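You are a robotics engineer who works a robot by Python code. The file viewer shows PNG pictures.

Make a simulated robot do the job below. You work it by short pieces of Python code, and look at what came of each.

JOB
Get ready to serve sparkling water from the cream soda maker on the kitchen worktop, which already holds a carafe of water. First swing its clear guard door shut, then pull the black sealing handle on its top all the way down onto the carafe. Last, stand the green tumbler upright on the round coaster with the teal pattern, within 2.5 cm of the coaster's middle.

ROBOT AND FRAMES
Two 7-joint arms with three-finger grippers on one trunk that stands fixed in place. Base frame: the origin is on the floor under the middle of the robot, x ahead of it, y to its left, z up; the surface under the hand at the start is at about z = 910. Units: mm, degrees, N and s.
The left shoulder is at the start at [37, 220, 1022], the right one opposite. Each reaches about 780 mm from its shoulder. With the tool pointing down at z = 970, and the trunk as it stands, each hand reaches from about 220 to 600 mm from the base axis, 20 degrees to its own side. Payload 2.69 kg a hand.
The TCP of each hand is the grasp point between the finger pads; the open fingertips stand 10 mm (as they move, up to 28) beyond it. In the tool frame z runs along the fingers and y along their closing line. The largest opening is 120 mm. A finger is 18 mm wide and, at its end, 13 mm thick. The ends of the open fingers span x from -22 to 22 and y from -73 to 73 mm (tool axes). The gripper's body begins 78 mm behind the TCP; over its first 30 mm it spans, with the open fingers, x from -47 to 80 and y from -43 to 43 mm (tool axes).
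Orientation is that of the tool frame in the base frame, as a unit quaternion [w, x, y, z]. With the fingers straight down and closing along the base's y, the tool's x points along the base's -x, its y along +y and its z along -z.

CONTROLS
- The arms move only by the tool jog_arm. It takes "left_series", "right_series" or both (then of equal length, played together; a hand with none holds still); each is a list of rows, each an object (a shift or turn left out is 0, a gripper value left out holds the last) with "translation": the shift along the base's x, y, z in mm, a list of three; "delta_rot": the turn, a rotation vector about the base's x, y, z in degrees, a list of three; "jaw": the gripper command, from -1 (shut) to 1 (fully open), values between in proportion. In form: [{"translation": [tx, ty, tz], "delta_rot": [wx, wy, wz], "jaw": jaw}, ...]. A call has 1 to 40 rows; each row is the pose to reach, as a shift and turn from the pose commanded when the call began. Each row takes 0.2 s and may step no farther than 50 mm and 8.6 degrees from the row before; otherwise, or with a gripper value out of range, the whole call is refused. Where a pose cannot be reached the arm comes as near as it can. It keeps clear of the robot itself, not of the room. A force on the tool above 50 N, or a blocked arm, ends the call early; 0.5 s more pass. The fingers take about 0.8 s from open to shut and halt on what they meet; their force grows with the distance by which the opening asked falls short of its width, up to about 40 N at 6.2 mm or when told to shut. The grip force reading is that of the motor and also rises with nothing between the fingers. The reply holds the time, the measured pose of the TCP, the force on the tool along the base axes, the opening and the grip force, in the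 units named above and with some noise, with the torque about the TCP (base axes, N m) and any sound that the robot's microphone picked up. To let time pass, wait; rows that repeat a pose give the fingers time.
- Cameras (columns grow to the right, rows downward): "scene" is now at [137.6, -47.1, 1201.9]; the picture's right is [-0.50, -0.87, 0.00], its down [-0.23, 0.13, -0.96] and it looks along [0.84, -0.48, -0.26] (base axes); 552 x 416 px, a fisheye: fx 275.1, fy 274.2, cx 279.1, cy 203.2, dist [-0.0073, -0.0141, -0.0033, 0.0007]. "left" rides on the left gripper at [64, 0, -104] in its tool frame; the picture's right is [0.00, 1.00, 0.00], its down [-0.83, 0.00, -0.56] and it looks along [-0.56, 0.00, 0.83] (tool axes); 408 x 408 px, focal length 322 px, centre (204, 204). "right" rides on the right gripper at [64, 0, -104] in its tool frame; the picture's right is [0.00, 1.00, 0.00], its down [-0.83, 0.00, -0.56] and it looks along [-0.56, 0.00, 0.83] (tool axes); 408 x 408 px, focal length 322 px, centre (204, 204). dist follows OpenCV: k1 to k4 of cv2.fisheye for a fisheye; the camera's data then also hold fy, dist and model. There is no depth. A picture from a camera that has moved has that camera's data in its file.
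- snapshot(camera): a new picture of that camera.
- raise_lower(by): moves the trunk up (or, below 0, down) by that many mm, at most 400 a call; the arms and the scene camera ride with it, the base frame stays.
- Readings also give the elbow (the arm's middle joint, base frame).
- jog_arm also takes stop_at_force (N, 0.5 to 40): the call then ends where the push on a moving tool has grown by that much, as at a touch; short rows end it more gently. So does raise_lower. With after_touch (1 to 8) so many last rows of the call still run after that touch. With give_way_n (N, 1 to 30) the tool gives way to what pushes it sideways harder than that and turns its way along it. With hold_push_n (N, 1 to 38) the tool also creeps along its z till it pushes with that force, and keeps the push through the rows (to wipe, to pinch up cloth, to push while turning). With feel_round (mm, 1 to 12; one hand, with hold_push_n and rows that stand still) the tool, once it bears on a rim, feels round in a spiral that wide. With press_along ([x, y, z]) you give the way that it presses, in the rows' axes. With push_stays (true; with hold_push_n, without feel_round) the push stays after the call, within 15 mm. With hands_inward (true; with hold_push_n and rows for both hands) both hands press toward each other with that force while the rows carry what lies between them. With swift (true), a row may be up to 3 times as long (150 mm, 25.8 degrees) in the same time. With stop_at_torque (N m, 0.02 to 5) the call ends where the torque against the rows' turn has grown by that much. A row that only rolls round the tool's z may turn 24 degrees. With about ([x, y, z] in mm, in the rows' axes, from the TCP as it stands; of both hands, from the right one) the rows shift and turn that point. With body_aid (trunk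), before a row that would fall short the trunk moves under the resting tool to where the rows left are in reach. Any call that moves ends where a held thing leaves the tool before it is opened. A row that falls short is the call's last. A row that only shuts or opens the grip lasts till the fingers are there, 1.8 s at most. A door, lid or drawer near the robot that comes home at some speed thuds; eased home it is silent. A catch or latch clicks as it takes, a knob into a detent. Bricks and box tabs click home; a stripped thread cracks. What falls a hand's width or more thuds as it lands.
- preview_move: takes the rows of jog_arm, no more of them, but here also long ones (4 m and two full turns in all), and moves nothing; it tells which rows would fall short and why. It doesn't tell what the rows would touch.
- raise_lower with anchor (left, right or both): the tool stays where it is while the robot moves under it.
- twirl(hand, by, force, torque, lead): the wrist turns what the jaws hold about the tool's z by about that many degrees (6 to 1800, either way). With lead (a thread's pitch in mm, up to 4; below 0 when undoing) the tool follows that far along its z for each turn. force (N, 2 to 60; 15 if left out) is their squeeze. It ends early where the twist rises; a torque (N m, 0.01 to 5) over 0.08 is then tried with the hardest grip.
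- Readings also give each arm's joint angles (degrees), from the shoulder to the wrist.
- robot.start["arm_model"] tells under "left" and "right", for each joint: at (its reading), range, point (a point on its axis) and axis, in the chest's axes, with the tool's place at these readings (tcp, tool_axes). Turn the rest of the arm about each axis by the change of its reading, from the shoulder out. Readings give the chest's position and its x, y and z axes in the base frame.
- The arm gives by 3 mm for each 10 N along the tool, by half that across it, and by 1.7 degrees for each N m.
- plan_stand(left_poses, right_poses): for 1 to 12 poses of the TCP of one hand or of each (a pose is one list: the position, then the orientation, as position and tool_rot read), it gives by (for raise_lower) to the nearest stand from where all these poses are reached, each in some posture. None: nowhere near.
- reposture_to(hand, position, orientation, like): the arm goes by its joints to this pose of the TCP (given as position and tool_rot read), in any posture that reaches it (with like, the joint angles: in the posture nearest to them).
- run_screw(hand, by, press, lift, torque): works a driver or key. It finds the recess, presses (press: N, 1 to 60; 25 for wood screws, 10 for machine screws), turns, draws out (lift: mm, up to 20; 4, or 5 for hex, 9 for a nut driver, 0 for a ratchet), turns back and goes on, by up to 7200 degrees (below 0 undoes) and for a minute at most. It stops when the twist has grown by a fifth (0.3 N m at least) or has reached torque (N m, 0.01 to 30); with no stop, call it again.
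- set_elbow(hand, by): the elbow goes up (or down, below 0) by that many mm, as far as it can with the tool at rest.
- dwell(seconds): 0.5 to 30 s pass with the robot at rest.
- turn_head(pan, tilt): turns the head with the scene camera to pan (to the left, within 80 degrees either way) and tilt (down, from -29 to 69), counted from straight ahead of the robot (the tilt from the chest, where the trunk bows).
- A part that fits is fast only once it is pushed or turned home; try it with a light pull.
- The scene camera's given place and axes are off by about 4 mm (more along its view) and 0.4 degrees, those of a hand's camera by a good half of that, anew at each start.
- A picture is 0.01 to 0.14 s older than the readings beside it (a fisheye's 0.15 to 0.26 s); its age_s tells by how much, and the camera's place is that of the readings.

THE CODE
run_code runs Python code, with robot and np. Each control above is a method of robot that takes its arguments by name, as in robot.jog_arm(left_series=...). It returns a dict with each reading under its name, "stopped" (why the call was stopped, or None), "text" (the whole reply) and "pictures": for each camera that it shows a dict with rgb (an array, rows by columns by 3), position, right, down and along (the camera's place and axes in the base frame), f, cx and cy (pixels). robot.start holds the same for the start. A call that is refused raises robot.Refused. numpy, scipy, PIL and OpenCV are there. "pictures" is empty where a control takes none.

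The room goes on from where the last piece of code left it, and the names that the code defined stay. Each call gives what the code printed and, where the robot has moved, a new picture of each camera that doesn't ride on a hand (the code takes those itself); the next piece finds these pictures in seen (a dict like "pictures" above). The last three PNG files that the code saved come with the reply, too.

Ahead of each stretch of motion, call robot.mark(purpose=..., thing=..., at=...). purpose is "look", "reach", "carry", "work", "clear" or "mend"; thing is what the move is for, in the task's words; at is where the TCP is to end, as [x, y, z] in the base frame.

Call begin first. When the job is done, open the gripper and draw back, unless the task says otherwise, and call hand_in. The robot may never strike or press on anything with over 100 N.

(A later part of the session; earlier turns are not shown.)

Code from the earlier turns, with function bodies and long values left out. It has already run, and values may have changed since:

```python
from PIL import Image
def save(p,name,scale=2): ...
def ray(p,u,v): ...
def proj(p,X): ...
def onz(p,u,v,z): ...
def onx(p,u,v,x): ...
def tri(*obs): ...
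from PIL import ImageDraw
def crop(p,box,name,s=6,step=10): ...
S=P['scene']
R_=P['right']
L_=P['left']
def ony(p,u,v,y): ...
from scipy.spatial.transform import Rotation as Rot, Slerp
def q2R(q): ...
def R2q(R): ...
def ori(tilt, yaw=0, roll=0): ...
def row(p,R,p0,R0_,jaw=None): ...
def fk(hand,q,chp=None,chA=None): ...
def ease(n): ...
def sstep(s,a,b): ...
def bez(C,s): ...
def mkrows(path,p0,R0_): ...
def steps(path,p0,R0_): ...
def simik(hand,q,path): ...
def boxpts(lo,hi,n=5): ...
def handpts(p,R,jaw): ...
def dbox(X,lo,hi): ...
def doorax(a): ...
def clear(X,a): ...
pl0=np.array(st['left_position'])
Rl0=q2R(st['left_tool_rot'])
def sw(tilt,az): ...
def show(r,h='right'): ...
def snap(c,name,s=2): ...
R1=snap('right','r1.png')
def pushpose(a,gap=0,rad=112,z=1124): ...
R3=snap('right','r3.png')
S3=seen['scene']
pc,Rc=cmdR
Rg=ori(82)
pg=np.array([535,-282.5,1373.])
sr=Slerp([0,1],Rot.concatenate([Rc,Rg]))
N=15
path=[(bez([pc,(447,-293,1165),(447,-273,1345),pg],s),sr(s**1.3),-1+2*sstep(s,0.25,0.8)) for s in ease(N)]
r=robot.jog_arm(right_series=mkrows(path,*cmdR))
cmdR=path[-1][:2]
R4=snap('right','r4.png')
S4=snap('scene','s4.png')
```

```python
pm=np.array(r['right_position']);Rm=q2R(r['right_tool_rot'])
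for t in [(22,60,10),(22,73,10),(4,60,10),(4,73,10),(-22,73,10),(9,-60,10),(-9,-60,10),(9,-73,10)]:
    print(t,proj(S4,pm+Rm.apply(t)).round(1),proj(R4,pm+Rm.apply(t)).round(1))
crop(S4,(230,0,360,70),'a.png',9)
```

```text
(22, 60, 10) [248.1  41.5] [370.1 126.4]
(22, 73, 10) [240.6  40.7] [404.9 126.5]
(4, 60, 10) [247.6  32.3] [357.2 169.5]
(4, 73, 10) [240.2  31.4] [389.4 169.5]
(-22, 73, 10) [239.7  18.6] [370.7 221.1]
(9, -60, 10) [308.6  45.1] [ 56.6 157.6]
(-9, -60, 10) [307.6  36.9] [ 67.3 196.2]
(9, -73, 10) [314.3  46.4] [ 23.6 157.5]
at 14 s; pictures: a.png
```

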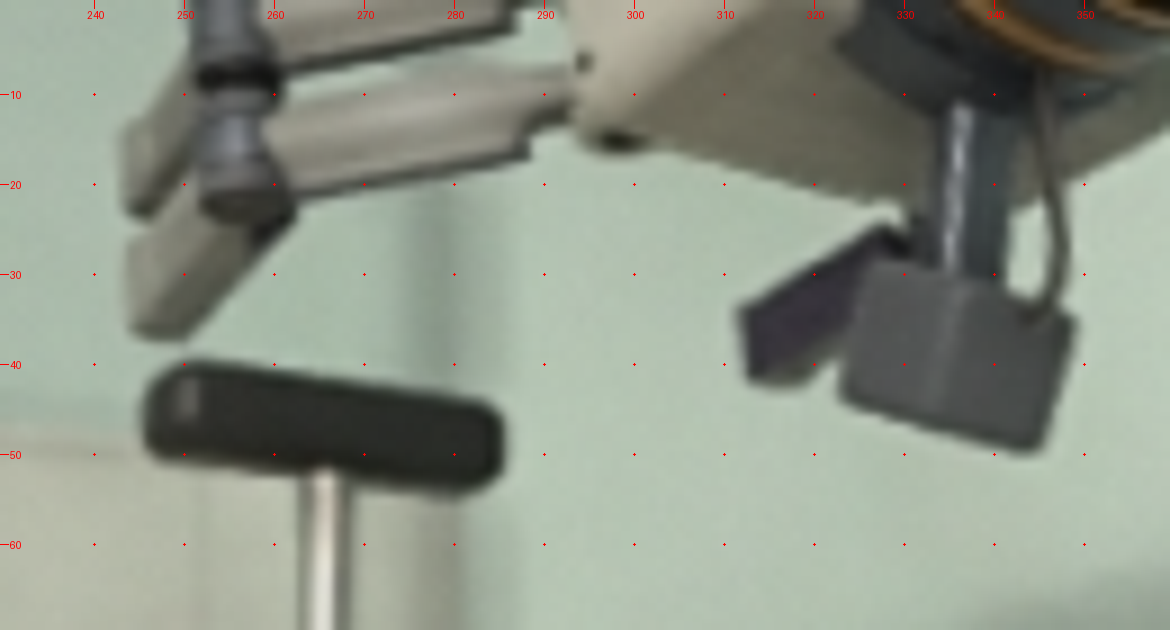

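```python
X,e=tri((R4,207.3,114),(S4,265.6-3.2,47.3+3.5));print(X,e)
pt=np.array([606,-282.4,1359.])
pc,Rc=cmdR
path=[(pc+(pt-pc)*s,Rg,1) for s in ease(7)]
t=robot.preview_move(right_series=mkrows(path,*cmdR))['text'];print(t)
if np.linalg.norm(X-pt)<6 and t.startswith('every'):
    robot.mark(purpose='reach',thing='black sealing handle',at=[float(x) for x in pt])
    r=robot.jog_arm(right_series=mkrows(path,*cmdR));show(r)
    cmdR=path[-1][:2]
    R5=snap('right','r5.png')
```

```text
[ 610.5 -282.2 1358.5] [0.5, 0.5]
every row is in reach
stopped None clock 16.0
  position [606.8, -282.0, 1360.1]
  tool_rot [0.656, -0.001, 0.755, -0.001]
  wrist_force [0.2, 0.1, 0.1]
  torque [-0.01, 0.0, 0.01]
  grip_width 119.9
  gripper_force 0.1
  joint angles [150.0, 35.1, 103.5, 60.1, -114.8, -63.3, 26.6]
  elbow [227.0, -366.7, 1187.8]
{"right joints allow a turn about the tool's z of": [150.0, -200.0], 'trunk travel left (down, up)': [-387.0, 51.0], 'chest position': [17.9, -1.3, 1028.8], 'chest axes': [[0.9394, 0.0, -0.3429], [0.0, 1.0, 0.0], [0.3429, 0.0, 0.9394]], 'head pan, tilt': [-29.9, 15.4]}
at 16 s; pictures: scene, r5.png
```

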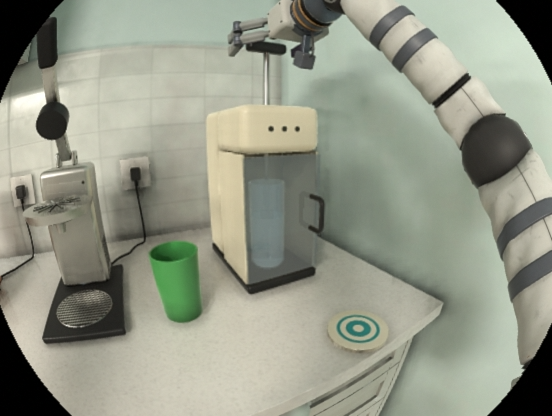

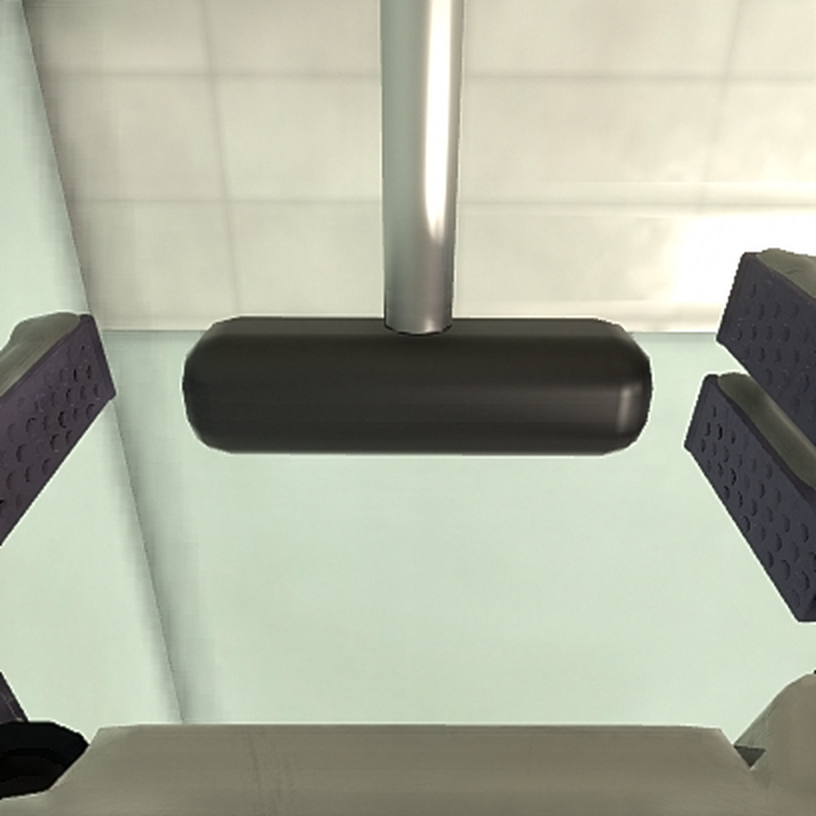

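```python
print(tri((R4,207.3,114),(R5,208.6,192.5)),tri((R4,131,114),(R5,91.3,192)),tri((R4,283.5,114),(R5,326,193)))
```

```text
(array([ 592.9, -281.5, 1354.8]), [1.1, 1.1]) (array([ 597.9, -322.3, 1356.5]), [1.1, 1.1]) (array([ 589.9, -243.1, 1353.8]), [0.6, 0.6])
at 16 s; pictures: none, as the robot has not moved
```

```python
pt=np.array([598,-281.6,1355.5]);pc,Rc=cmdR
path=[(pc+(pt-pc)*0.5,Rg,0.7),(pt,Rg,0.5),(pt,Rg,0.15)]
robot.mark(purpose='reach',thing='black sealing handle',at=[float(x) for x in pt])
r=robot.jog_arm(right_series=mkrows(path,*cmdR));show(r)
cmdR=path[-1][:2]
R6=snap('right','r6.png')
```

```text
stopped None clock 17.3
  position [596.8, -280.6, 1355.8]
  tool_rot [0.657, -0.002, 0.754, 0.0]
  wrist_force [-0.2, 1.1, 1.2]
  torque [0.03, 0.0, 0.06]
  grip_width 79.5
  gripper_force 39.9
  joint angles [150.1, 37.1, 103.2, 64.2, -115.1, -64.2, 28.8]
  elbow [223.2, -374.7, 1186.8]
{"right joints allow a turn about the tool's z of": [150.0, -200.0], 'trunk travel left (down, up)': [-387.0, 51.0], 'chest position': [17.8, -1.1, 1028.8], 'chest axes': [[0.9394, -0.0001, -0.3428], [0.0, 1.0, -0.0002], [0.3428, 0.0001, 0.9394]], 'head pan, tilt': [-29.9, 15.4]}
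at 17 s; pictures: scene, r6.png
```

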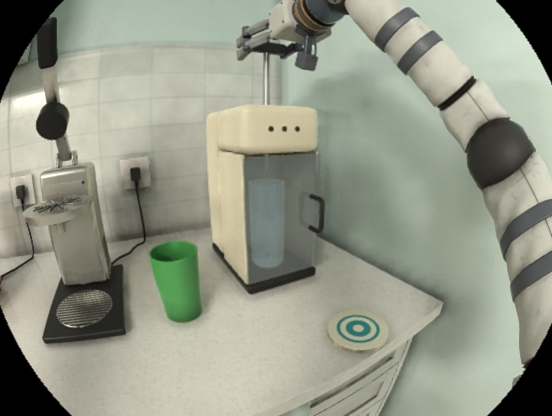

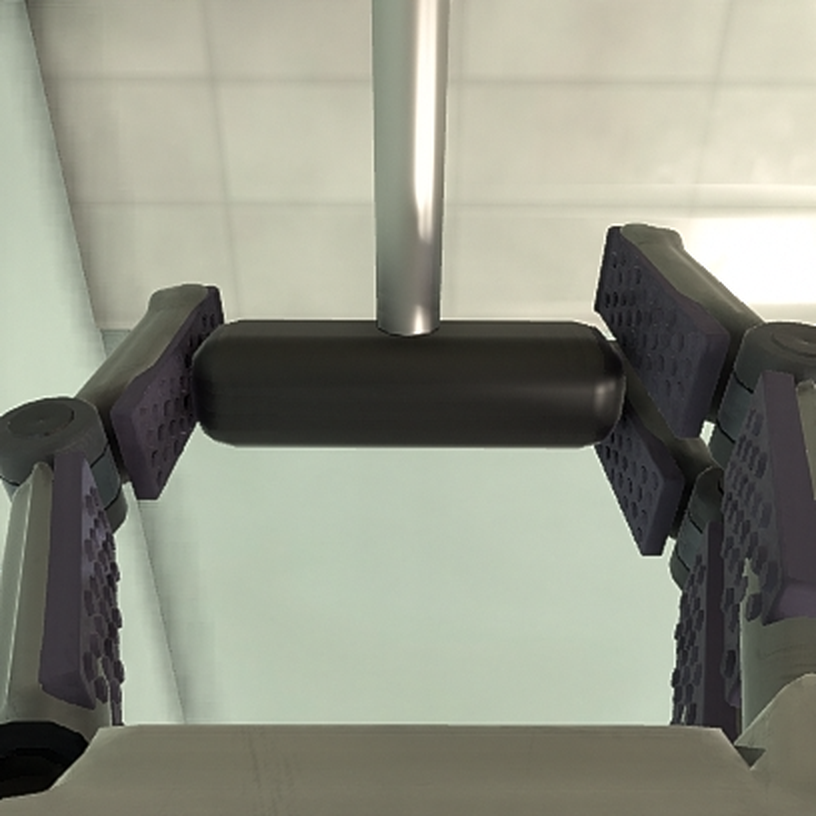

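```python
ds=np.cumsum([1.5,3,4]+[5]*8+[3.5,2.5]+[2]*18)
rows=[{'translation':[0,0,-float(k)]} for k in ds]
robot.mark(purpose='work',thing='black sealing handle',at=[598,-281.6,1285])
r=robot.jog_arm(right_series=rows,stop_at_force=20);show(r)
R7=snap('right','r7.png')
S7=snap('scene','s7.png');crop(S7,(190,30,350,220),'a.png',5)
```

```text
stopped None clock 23.9
  position [598.2, -281.0, 1266.5]
  tool_rot [0.66, -0.002, 0.751, 0.0]
  wrist_force [1.4, 0.2, 4.2]
  torque [-0.01, -0.06, 0.08]
  grip_width 79.5
  gripper_force 40.1
  joint angles [141.5, 49.5, 100.7, 87.9, -123.8, -60.9, 44.0]
  elbow [214.1, -421.9, 1133.6]
{"right joints allow a turn about the tool's z of": [140.0, -230.0], 'trunk travel left (down, up)': [-387.0, 51.0], 'chest position': [17.7, -1.2, 1029.1], 'chest axes': [[0.9397, 0.0, -0.3421], [0.0, 1.0, -0.0001], [0.3421, 0.0001, 0.9397]], 'head pan, tilt': [-29.9, 15.4]}
at 24 s; pictures: scene, r7.png, s7.png, a.png
```

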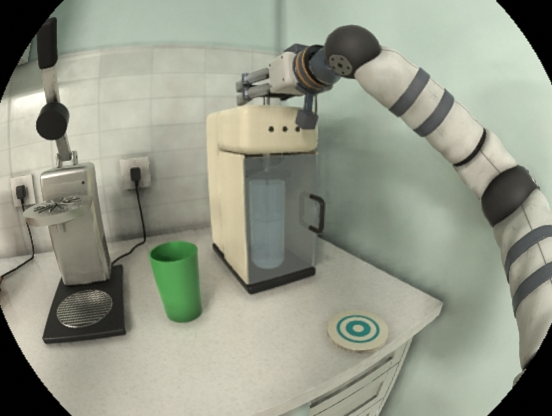

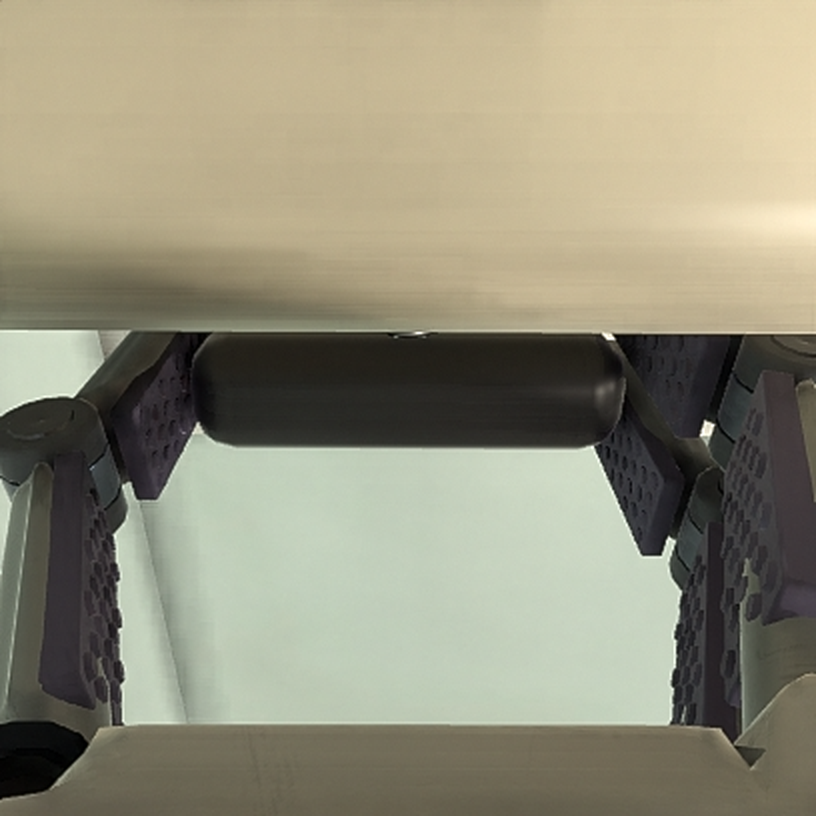

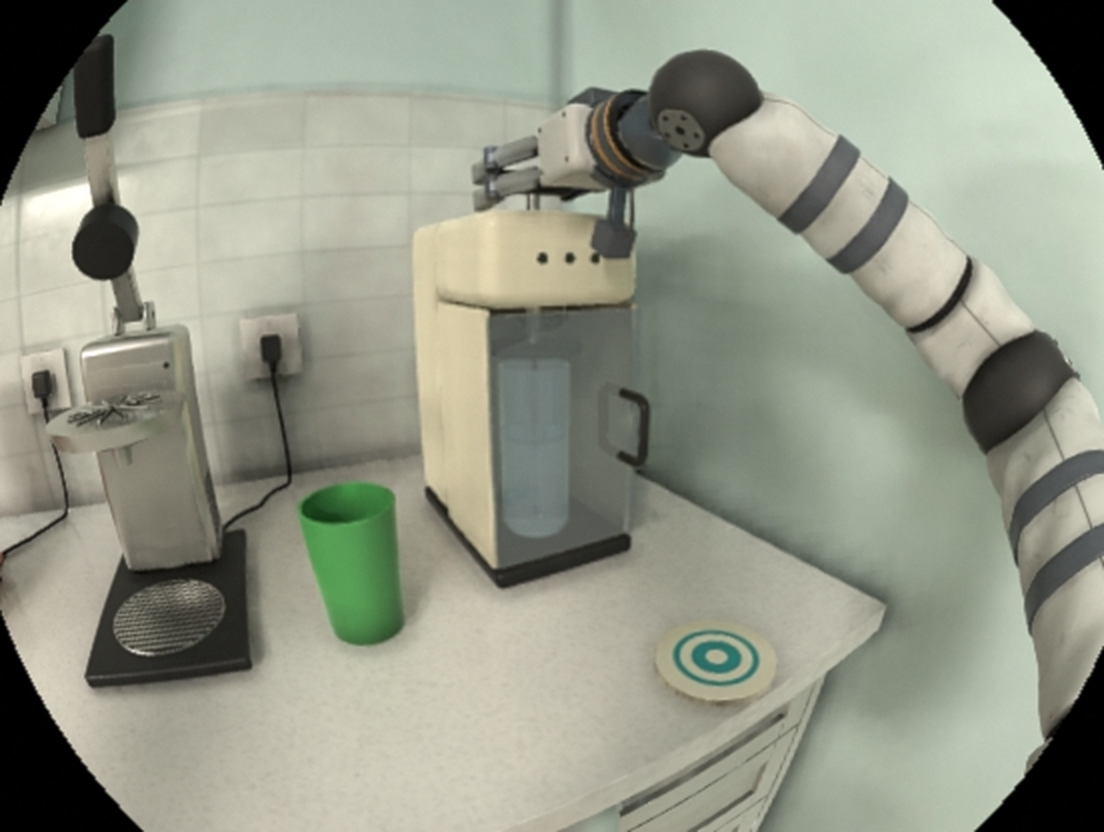

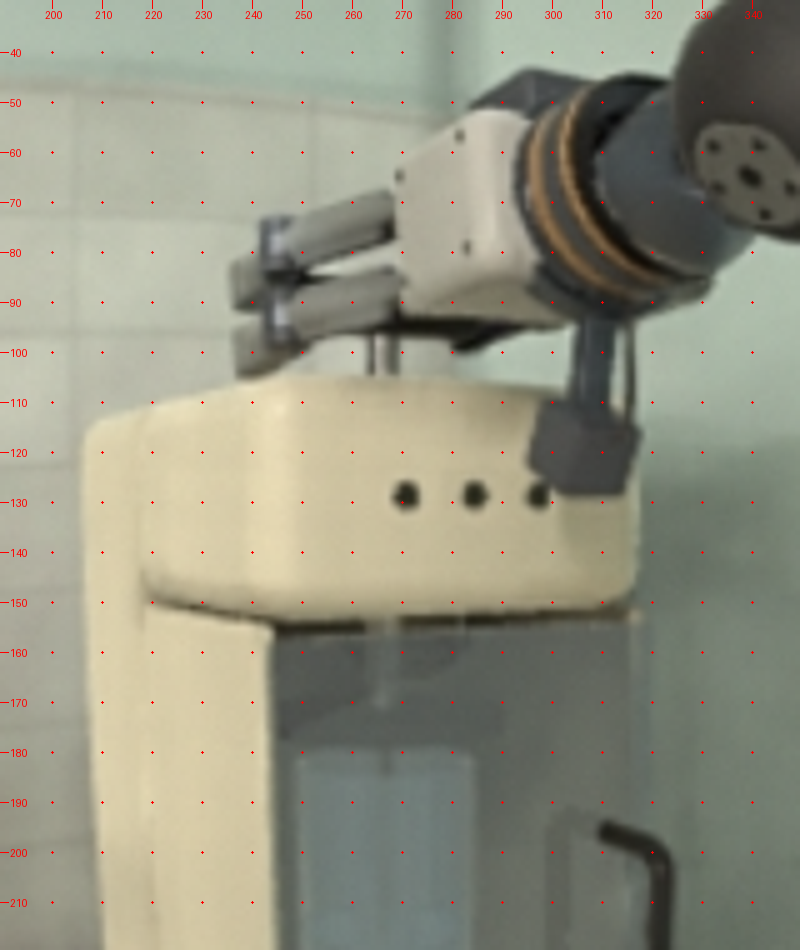

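```python
def avg(c,n=6):
    ps=[robot.snapshot(camera=c)['pictures'][c] for i in range(n)]
    p=dict(ps[-1]);p['rgbf']=np.mean([q['rgb'].astype(float) for q in ps],axis=0);p['rgb']=p['rgbf'].round().astype(np.uint8);return p
def enh(p,lo,hi):
    q=dict(p);q['rgb']=np.clip((p.get('rgbf',p['rgb']).astype(float)-lo)*255/(hi-lo),0,255).astype(np.uint8);return q
A7=avg('scene')
crop(enh(A7,65,135),(235,145,305,200),'a.png',14)
print(A7['rgbf'][165:190,258,1].round(), A7['rgbf'][165:190,275,1].round(), S4['rgb'][165:190,258,1])
for x in (535,540,545,550): print(onx(R7,204,165.5,x))
pm=np.array(r['right_position']);Rm=q2R(r['right_tool_rot']);print(pm+Rm.apply([22,45,24]))
```

```text
[ 85.  86.  86.  84.  83.  83.  89.  91.  92.  92.  92.  92.  92.  93.
 104. 112. 116. 117. 116. 118. 122. 125. 125. 125. 125.] [ 88.  95.  97.  94.  92.  90.  91.  92.  91.  91.  92.  92.  91.  93.
 104. 112. 116. 115. 115. 118. 123. 126. 126. 126. 126.] [101 101 103 103 104 104 105 105 106 106 106 104 104 106 116 119 121 119
 118 122 125 124 127 128 127]
[ 535.         -282.11818376 1234.89462637]
[ 540.         -282.08948557 1236.69652315]
[ 545.         -282.06078738 1238.49841993]
[ 550.         -282.03208919 1240.30031671]
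[ 619.0399978  -236.00308922 1241.48055732]
at 24 s; pictures: a.png
```

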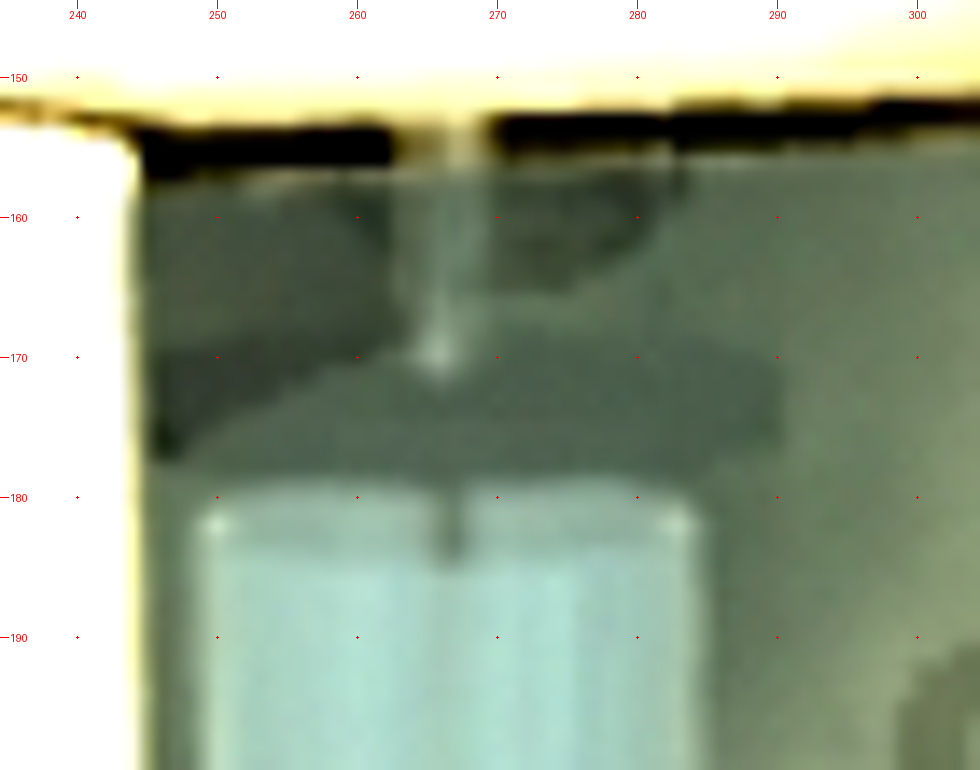

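```python
cmdR=(np.array([598,-281.6,1264.5]),Rg)
pc,Rc=cmdR
Rg2=ori(85);pt=pc+[0,0,8.5]
path=[(pc,Rg,0.45),(pc+[0,0,4.5],ori(83.5),0.45),(pt,Rg2,0.45),(pt,Rg2,0.15)]
robot.mark(purpose='reach',thing='black sealing handle',at=[float(x) for x in pt])
r=robot.jog_arm(right_series=mkrows(path,*cmdR));show(r)
cmdR=path[-1][:2]
R8=snap('right','r8.png')
```

```text
stopped None clock 26.4
  position [598.8, -280.5, 1273.2]
  tool_rot [0.675, -0.001, 0.738, 0.002]
  wrist_force [0.0, 1.5, 0.9]
  torque [0.0, 0.13, 0.13]
  grip_width 79.5
  gripper_force 39.9
  joint angles [141.5, 49.9, 100.5, 88.5, -125.6, -59.3, 45.4]
  elbow [211.5, -427.0, 1134.4]
{"right joints allow a turn about the tool's z of": [140.0, -230.0], 'trunk travel left (down, up)': [-387.0, 51.0], 'chest position': [17.8, -1.2, 1029.1], 'chest axes': [[0.9396, 0.0, -0.3422], [0.0, 1.0, -0.0001], [0.3422, 0.0001, 0.9396]], 'head pan, tilt': [-29.9, 15.4]}
at 26 s; pictures: scene, r8.png
```

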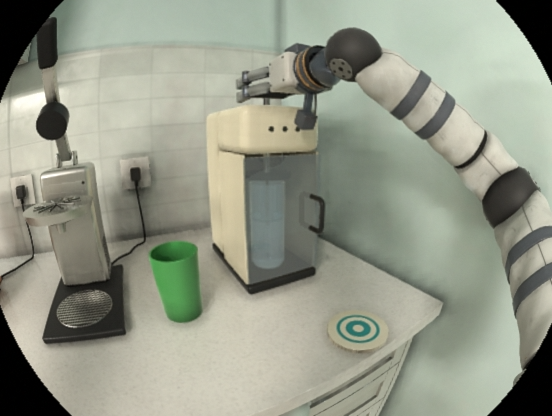

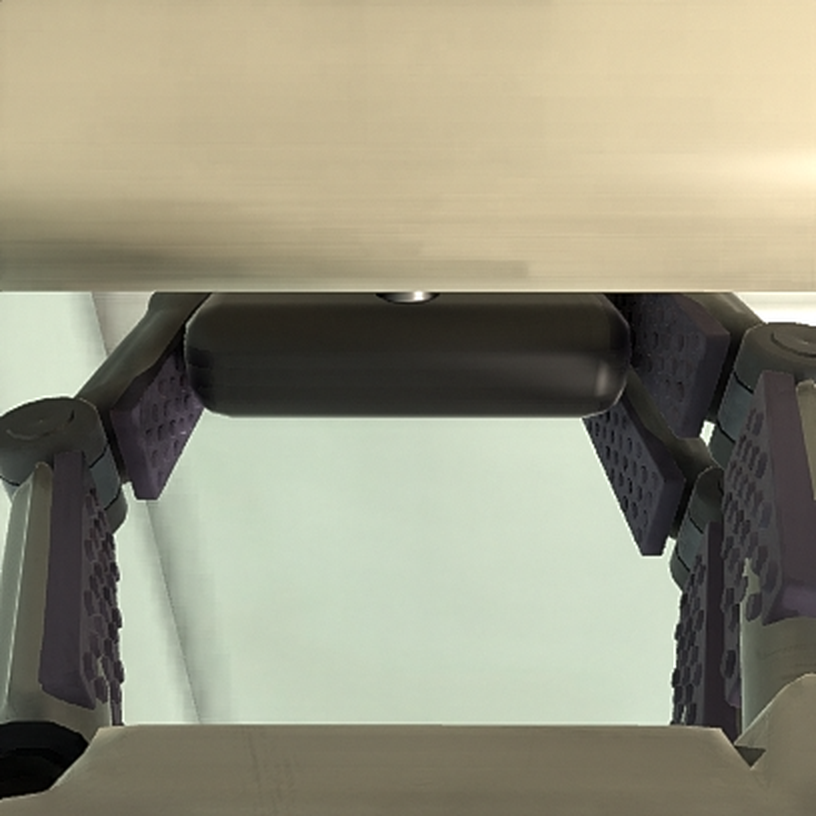

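```python
ds=np.cumsum([1.5,1.5,1.5,1.2]+[1.0]*10)
rows=[{'translation':[0,0,-float(k)]} for k in ds]
robot.mark(purpose='work',thing='black sealing handle',at=[598,-281.6,1263])
r=robot.jog_arm(right_series=rows,stop_at_force=12);show(r)
R9=snap('right','r9.png')
A9=avg('scene')
crop(enh(A9,65,135),(235,145,305,200),'a.png',14)
```

```text
stopped stopped in row 14 (right hand): the force on the tool changed by as much as was asked; the commanded pose now lies on the row's line, as far along as the tool got clock 29.9
  position [598.0, -280.9, 1264.0]
  tool_rot [0.678, -0.001, 0.735, 0.002]
  wrist_force [0.4, -0.4, -0.3]
  torque [0.0, 0.02, -0.09]
  grip_width 79.5
  gripper_force 40.0
  joint angles [140.6, 51.2, 99.8, 91.0, -127.5, -58.5, 47.7]
  elbow [211.5, -428.3, 1127.0]
{"right joints allow a turn about the tool's z of": [140.0, -230.0], 'trunk travel left (down, up)': [-387.0, 51.0], 'chest position': [17.9, -1.3, 1029.0], 'chest axes': [[0.9395, 0.0, -0.3426], [0.0, 1.0, 0.0], [0.3426, 0.0, 0.9395]], 'head pan, tilt': [-29.9, 15.4], 'stopped in row 14 (right hand)': "the force on the tool changed by as much as was asked; the commanded pose now lies on the row's line, as far along as the tool got"}
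at 30 s; pictures: scene, r9.png, a.png
```

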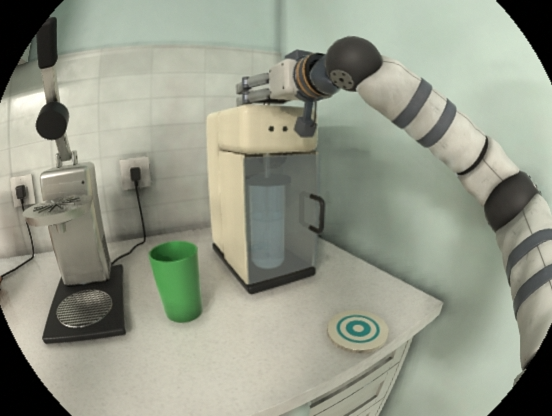

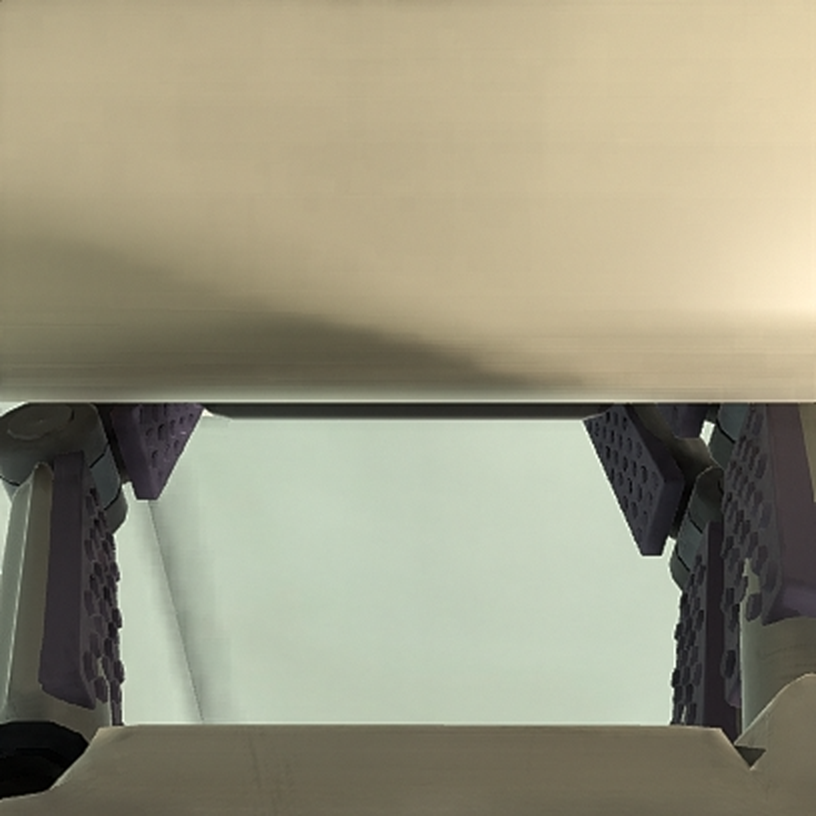

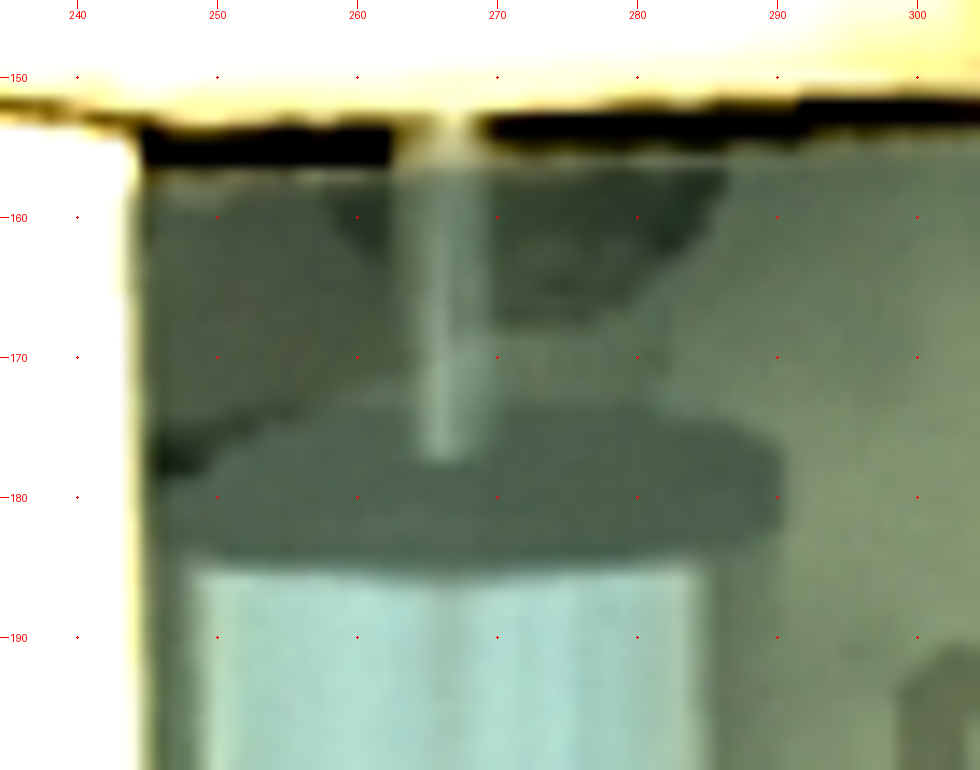

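```python
# tumbler from the two right-hand pictures
def rimfit(p,pts,z):
    X=np.array([onz(p,u,v,z)[:2] for u,v in pts]);A=np.c_[2*X,np.ones(len(X))];s=np.linalg.lstsq(A,(X**2).sum(1),rcond=None)[0]
    return s[:2].round(1),round(float(np.sqrt(s[2]+s[0]**2+s[1]**2)),1)
for z in (1020,1024,1028):
    print(z,rimfit(R_,[(300,298),(379,288),(345,268.5),(331,319)],z),rimfit(R1,[(275.5,186),(374.5,201),(312,159.5),(335,230)],z))
cmdR=(np.array([598,-281.6,1263.5]),Rg2)
pc,Rc=cmdR
pR=np.array([485,-235,1325.]);RR=ori(66,-8)
N=16
sr=Slerp([0,1],Rot.concatenate([Rc,RR]))
pathR=[(bez([pc,pc+[-5,0,60],(540,-265,1335),pR],s),sr(s),1) for s in ease(N)]
iR=simik('right',r['right_joint angles'],pathR)
print('R elbow',[int(c[1][1]) for c in iR],iR[-1])
T=np.array([531.5,-86.5,996]);C=np.array([354,-307.5,1001])
for tilt,y0,y1 in [(50,-45,-65),(55,-45,-70),(60,-45,-70),(45,-45,-75)]:
    Ra=ori(tilt,y0);Rb=ori(tilt,y1)
    pl=[(T-Ra.apply([0,0,85]),Ra,1),(T,Ra,1),(T+[-60,-30,35],ori(tilt,y0-5),1),(C+[0,0,30],Rb,1),(C,Rb,1),(C-Rb.apply([0,0,100]),Rb,1)]
    print(tilt,y0,y1,robot.preview_move(left_series=mkrows(pl,pl0,Rl0),right_series=mkrows([pathR[-1]]*6,*cmdR))['text'])
    ii=simik('left',r['left_joint angles'],pl);print('  ',ii[1],'\n  ',ii[4],clear(handpts(*pl[1]),0))
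```

```text
1020 (array([539.9, -83. ]), 38.7) (array([538. , -86.3]), 39.3)
1024 (array([535.2, -85.5]), 38.0) (array([534.2, -86.4]), 38.5)
1028 (array([530.5, -88. ]), 37.3) (array([530.4, -86.5]), 37.8)
R elbow [-429, -426, -421, -416, -409, -402, -396, -390, -385, -381, -378, -375, -373, -371, -370, -370] (array([ 160.,   36.,  102.,   80., -108.,  -95.,   46.]), array([ 194., -370., 1219.]), array([ 286., -207., 1415.]), 0.001)
50 -45 -65 every row is in reach
   (array([140.,  16.,  72.,  91., -90., -38.,  39.]), array([ 290.,  273., 1160.]), array([ 412.,   33., 1138.]), 0.001) 
   (array([145., -16.,  82.,  81., -87., -38.,  45.]), array([ 265.,  113., 1173.]), array([ 283., -154., 1143.]), 0.001) {'door': 69, 'dh': 186, 'mach': 73, 'tumb': 0, 'press': 0, 'wall': 341, 'top': 63}
55 -45 -70 every row is in reach
   (array([ 140.,   18.,   71.,   95., -100.,  -33.,   49.]), array([ 289.,  283., 1159.]), array([ 404.,   41., 1122.]), 0.001) 
   (array([142., -13.,  82.,  85., -93., -31.,  45.]), array([ 277.,  129., 1164.]), array([ 292., -138., 1128.]), 0.001) {'door': 69, 'dh': 186, 'mach': 73, 'tumb': 0, 'press': 0, 'wall': 341, 'top': 57}
60 -45 -70 every row is in reach
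   (array([ 139.,   20.,   70.,   99., -114.,  -31.,   60.]), array([ 290.,  293., 1152.]), array([ 396.,   49., 1106.]), 0.001) 
   (array([ 141.,  -11.,   80.,   89., -108.,  -27.,   59.]), array([ 281.,  137., 1163.]), array([ 289., -128., 1111.]), 0.001) {'door': 69, 'dh': 186, 'mach': 73, 'tumb': 0, 'press': 0, 'wall': 341, 'top': 47}
45 -45 -75 every row is in reach
   (array([140.,  13.,  74.,  86., -82., -45.,  32.]), array([ 293.,  261., 1160.]), array([ 421.,   24., 1152.]), 0.001) 
   (array([138., -16.,  88.,  72., -74., -45.,  18.]), array([ 278.,  111., 1149.]), array([ 314., -157., 1157.]), 0.001) {'door': 69, 'dh': 186, 'mach': 73, 'tumb': 0, 'press': 0, 'wall': 341, 'top': 63}
at 30 s; pictures: scene
```

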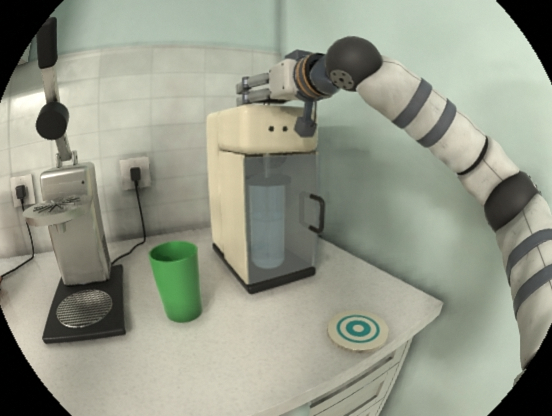

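```python
N=11
pathR=[(pc,Rc,1)]+[(bez([pc,pc+[-5,0,60],(540,-268,1335),pR],s),sr(s),1) for s in ease(N)]
t=robot.preview_move(right_series=mkrows(pathR,*cmdR))['text'];print(t,steps(pathR,*cmdR))
if t.startswith('every'):
    robot.mark(purpose='clear',thing='black sealing handle',at=[float(x) for x in pR])
    r=robot.jog_arm(right_series=mkrows(pathR,*cmdR));show(r)
    cmdR=pathR[-1][:2]
    A10=avg('scene')
    crop(enh(A10,65,135),(235,145,305,200),'a.png',14)
    crop(A10,(190,70,350,300),'b.png',4)
T=np.array([532.5,-86.5,997]);Ra=ori(52,-36)
pre=T-Ra.apply([0,0,85])
sl=Slerp([0,1],Rot.concatenate([Rl0,Ra]))
pathL=[(bez([pl0,(375,120,1135),pre-Ra.apply([0,0,70]),pre],s),sl(s),1) for s in ease(16)]
print(steps(pathL,pl0,Rl0))
for a in pathL[::3]+[(T,Ra,1)]: print(a[0].round(),clear(handpts(*a),0))
print(robot.preview_move(left_series=mkrows(pathL+[(T,Ra,1)],pl0,Rl0))['text'])
```

```text
every row is in reach (np.float64(21.4), np.float64(2.93))
stopped None clock 33.2
  position [484.9, -234.1, 1325.1]
  tool_rot [0.544, 0.059, 0.836, -0.039]
  wrist_force [-0.4, 0.0, 0.0]
  torque [0.04, 0.01, -0.01]
  grip_width 119.9
  gripper_force 0.1
  joint angles [161.3, 36.0, 100.5, 79.9, -107.4, -94.6, 45.9]
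  elbow [191.6, -366.8, 1221.5]
{"right joints allow a turn about the tool's z of": [130.0, -220.0], 'trunk travel left (down, up)': [-387.0, 51.0], 'chest position': [17.8, -1.3, 1029.1], 'chest axes': [[0.9397, 0.0, -0.3421], [0.0, 1.0, 0.0], [0.3421, 0.0, 0.9397]], 'head pan, tilt': [-29.9, 15.4]}
(np.float64(34.7), np.float64(6.1))
[ 341.  218. 1138.] {'door': 384, 'dh': 497, 'mach': 387, 'tumb': 260, 'press': 110, 'wall': 626, 'top': 218}
[ 357.  175. 1134.] {'door': 344, 'dh': 454, 'mach': 347, 'tumb': 223, 'press': 103, 'wall': 584, 'top': 209}
[ 391.   92. 1118.] {'door': 264, 'dh': 367, 'mach': 267, 'tumb': 156, 'press': 64, 'wall': 504, 'top': 185}
[ 434.    8. 1088.] {'door': 180, 'dh': 279, 'mach': 184, 'tumb': 96, 'press': 10, 'wall': 425, 'top': 152}
[ 467.  -37. 1060.] {'door': 133, 'dh': 233, 'mach': 138, 'tumb': 60, 'press': 0, 'wall': 383, 'top': 126}
[ 478.  -47. 1049.] {'door': 122, 'dh': 223, 'mach': 126, 'tumb': 46, 'press': 0, 'wall': 374, 'top': 116}
[532. -86. 997.] {'door': 58, 'dh': 180, 'mach': 61, 'tumb': 0, 'press': 0, 'wall': 335, 'top': 64}
every row is in reach
at 33 s; pictures: scene, a.png, b.png
```

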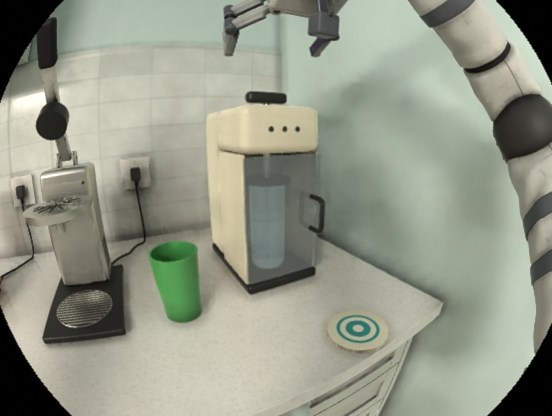

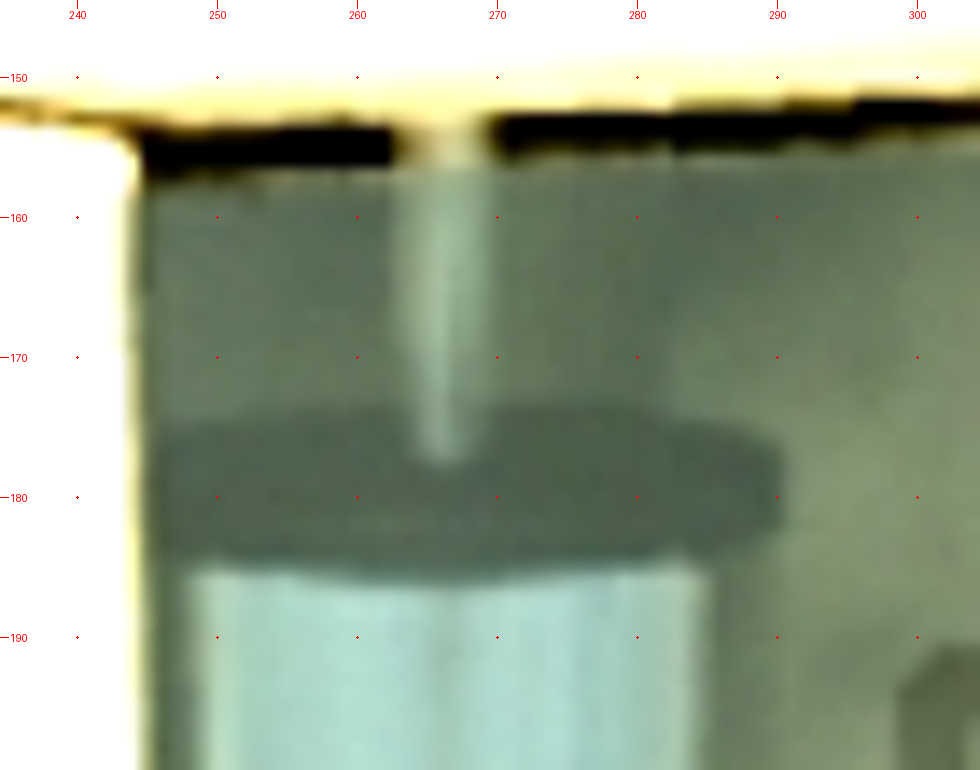

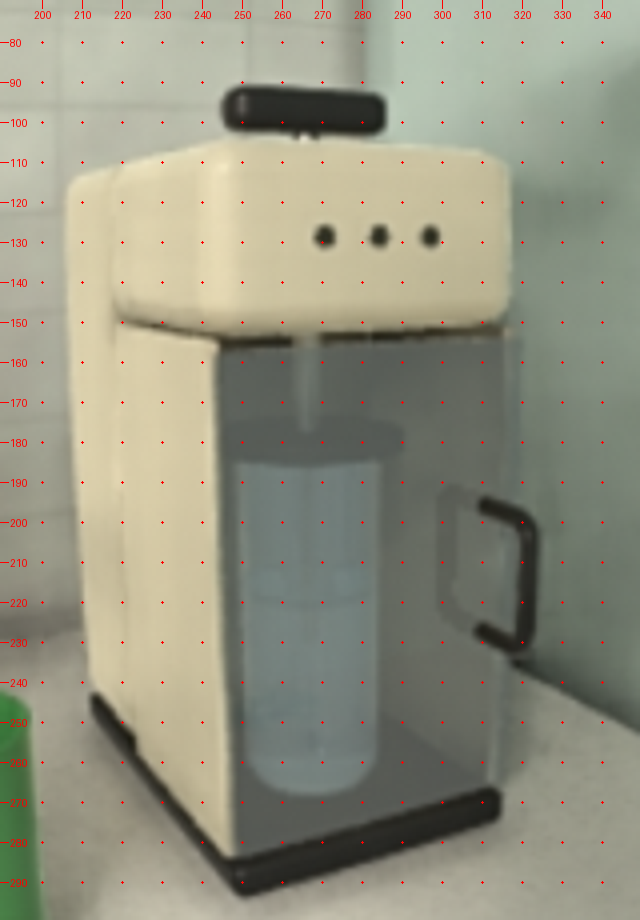

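```python
print([ony(S,*uv,101).round() for uv in [(57,208),(35,218),(60,230)]], onz(L_,115,259,928))
print([onz(S,*uv,1125).round() for uv in [(24,213),(57,208),(88,203),(50,217),(75,211)]],[onz(L_,*uv,1112).round() for uv in [(75,365),(20,373),(120,376)]])
pathL=[(bez([pl0,(355,100,1135),(400,-25,1095),pre],s),sl(s),1-0.2*s) for s in ease(15)]
print(steps(pathL,pl0,Rl0))
for a in pathL[5::2]+[(T,Ra,0.8)]:
    X=handpts(*a);print(a[0].round(),clear(X,0),(np.hypot(X[:,0]-520,X[:,1]-101).min()-60).round())
print(robot.preview_move(left_series=mkrows(pathL+[(T,Ra,1)],pl0,Rl0))['text'])
```

```text
[array([ 589.,  101., 1107.]), array([ 479.,  101., 1122.]), array([ 580.,  101., 1072.])] [573.61252508 101.24322454 928.        ]
[array([ 506.,  130., 1125.]), array([ 502.,   73., 1125.]), array([ 503.,   26., 1125.]), array([ 459.,   71., 1125.]), array([ 469.,   38., 1125.])] [array([ 504.,  126., 1112.]), array([ 514.,   82., 1112.]), array([ 519.,  156., 1112.])]
(np.float64(36.1), np.float64(6.53))
[ 366.   99. 1123.] {'door': 283, 'dh': 382, 'mach': 287, 'tumb': 177, 'press': 91, 'wall': 512, 'top': 191} 67.0
[ 393.   35. 1104.] {'door': 223, 'dh': 317, 'mach': 227, 'tumb': 134, 'press': 56, 'wall': 453, 'top': 168} 20.0
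[ 426.  -13. 1082.] {'door': 172, 'dh': 265, 'mach': 177, 'tumb': 94, 'press': 17, 'wall': 407, 'top': 144} 12.0
[ 457.  -38. 1062.] {'door': 138, 'dh': 236, 'mach': 142, 'tumb': 56, 'press': 1, 'wall': 385, 'top': 125} 13.0
[ 476.  -46. 1051.] {'door': 122, 'dh': 226, 'mach': 126, 'tumb': 42, 'press': 0, 'wall': 378, 'top': 115} 9.0
[532. -86. 997.] {'door': 58, 'dh': 184, 'mach': 61, 'tumb': 0, 'press': 0, 'wall': 338, 'top': 61} 21.0
every row is in reach
at 33 s; pictures: scene
```

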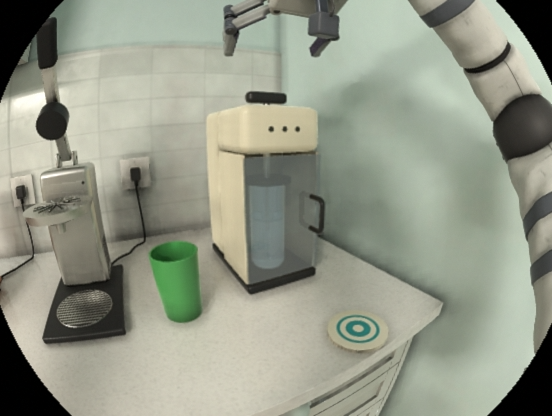

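```python
robot.mark(purpose='reach',thing='green tumbler',at=[float(x) for x in T])
r=robot.jog_arm(left_series=mkrows(pathL,pl0,Rl0));show(r,'left')
cmdL=pathL[-1][:2]
L1=robot.snapshot(camera='left')['pictures']['left']
def overlay(p,circles,name,s=2):
    im=Image.fromarray(p['rgb']);im=im.resize((im.width*s,im.height*s),Image.LANCZOS);d=ImageDraw.Draw(im)
    for c,rad in circles:
        for a in np.linspace(0,2*np.pi,36,endpoint=False):
            u,v=(proj(p,np.array(c)+[rad*np.cos(a),rad*np.sin(a),0])+0.5)*s;d.ellipse([u-1.5,v-1.5,u+1.5,v+1.5],fill=(255,0,0))
    im.save(name)
overlay(L1,[((532.5,-86.5,1026),38),((532.5,-86.5,910),31)],'l1.png')
```

```text
stopped None clock 36.7
  position [478.7, -47.6, 1048.4]
  tool_rot [0.419, 0.274, 0.855, -0.135]
  wrist_force [-0.4, -0.4, -0.8]
  torque [0.02, 0.03, -0.03]
  grip_width 109.1
  gripper_force 0.0
  joint angles [142.9, 24.7, 84.6, 107.0, -101.3, -55.9, 58.8]
  elbow [268.8, 318.7, 1170.2]
{"left joints allow a turn about the tool's z of": [230.0, -120.0], 'trunk travel left (down, up)': [-387.0, 51.0], 'chest position': [18.3, 0.7, 1028.6], 'chest axes': [[0.9401, 0.0, -0.3409], [0.0, 1.0, 0.0], [0.3409, 0.0, 0.9401]], 'head pan, tilt': [-29.9, 15.4]}
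at 37 s; pictures: scene, l1.png
```

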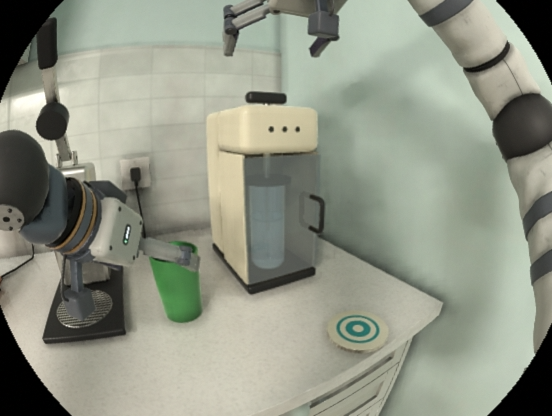

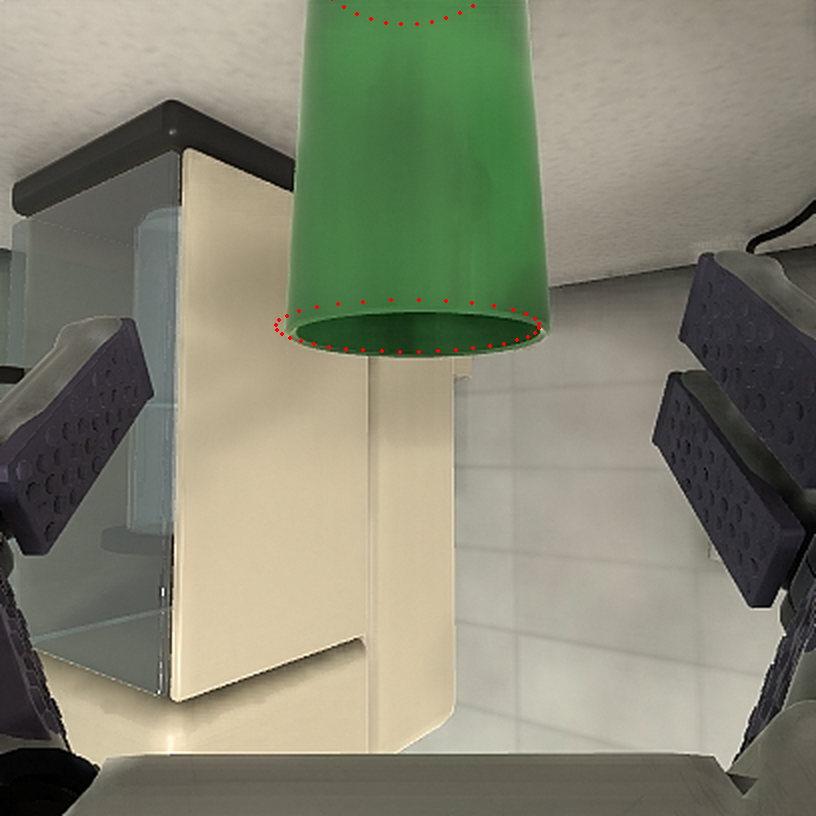

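```python
T=np.array([533.3,-85.5,997]);pc,Rc=cmdL
path=[(pc+(T-pc)*s,Ra,0.8) for s in ease(8)]+[(T,Ra,0.15)]
robot.mark(purpose='reach',thing='green tumbler',at=[float(x) for x in T])
r=robot.jog_arm(left_series=mkrows(path,*cmdL));show(r,'left')
cmdL=path[-1][:2];rg=r
L2=robot.snapshot(camera='left')['pictures']['left']
overlay(L2,[((533.3,-85.5,1026),38)],'l2.png')
```

```text
stopped None clock 40.1
  position [533.4, -86.4, 996.7]
  tool_rot [0.418, 0.275, 0.855, -0.137]
  wrist_force [0.7, 0.3, 0.1]
  torque [-0.02, 0.01, 0.0]
  grip_width 73.4
  gripper_force 23.5
  joint angles [134.9, 15.4, 80.5, 93.8, -107.6, -49.7, 57.0]
  elbow [301.4, 270.5, 1138.0]
{"left joints allow a turn about the tool's z of": [230.0, -150.0], 'trunk travel left (down, up)': [-387.0, 51.0], 'chest position': [18.6, 0.7, 1028.1], 'chest axes': [[0.9396, 0.0, -0.3424], [0.0, 1.0, 0.0], [0.3424, 0.0, 0.9396]], 'head pan, tilt': [-29.9, 15.4]}
at 40 s; pictures: scene, l2.png
```

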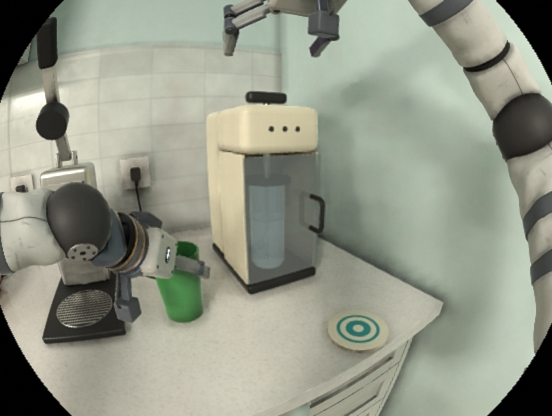

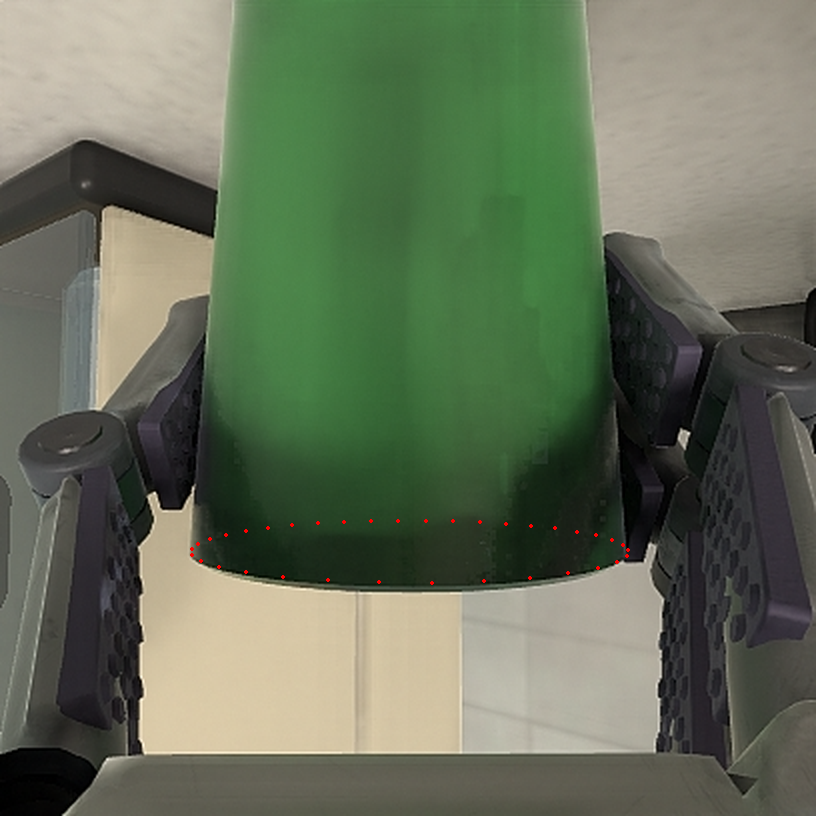

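```python
C=np.array([354,-307.5,1014]);pc,Rc=cmdL
path=[(bez([pc,pc+[-5,0,60],(400,-140,1045),C+[0,0,60],C],s),ori(52,-36+(-68+36)*sstep(s,0.1,0.9)),0.15) for s in ease(19)]
print(steps(path,*cmdL),min(clear(handpts(a[0],a[1],0.25),0)['mach'] for a in path))
t=robot.preview_move(left_series=mkrows(path+[(C+[0,0,-16],path[-1][1],0.15)],*cmdL))['text'];print(t)
if t.startswith('every'):
    robot.mark(purpose='carry',thing='green tumbler',at=[354,-307.5,1003])
    r=robot.jog_arm(left_series=mkrows(path,*cmdL));show(r,'left')
    cmdL=path[-1][:2]
    L3=snap('left','l3.png')
    S11=robot.snapshot(camera='scene')['pictures']['scene'];crop(S11,(260,180,460,380),'a.png',5)
```

```text
(np.float64(35.1), np.float64(4.94)) 60
every row is in reach
stopped None clock 44.2
  position [354.1, -308.0, 1013.6]
  tool_rot [0.362, 0.502, 0.745, -0.248]
  wrist_force [1.0, 0.3, -0.7]
  torque [-0.03, 0.04, 0.04]
  grip_width 73.4
  gripper_force 23.2
  joint angles [135.9, -13.8, 90.9, 80.8, -94.4, -44.1, 39.9]
  elbow [286.2, 123.0, 1141.6]
{"left joints allow a turn about the tool's z of": [210.0, -140.0], 'trunk travel left (down, up)': [-387.0, 51.0], 'chest position': [18.5, 0.7, 1028.5], 'chest axes': [[0.94, 0.0, -0.3413], [0.0, 1.0, 0.0], [0.3413, 0.0, 0.94]], 'head pan, tilt': [-29.9, 15.4]}
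at 44 s; pictures: scene, l3.png, a.png
```

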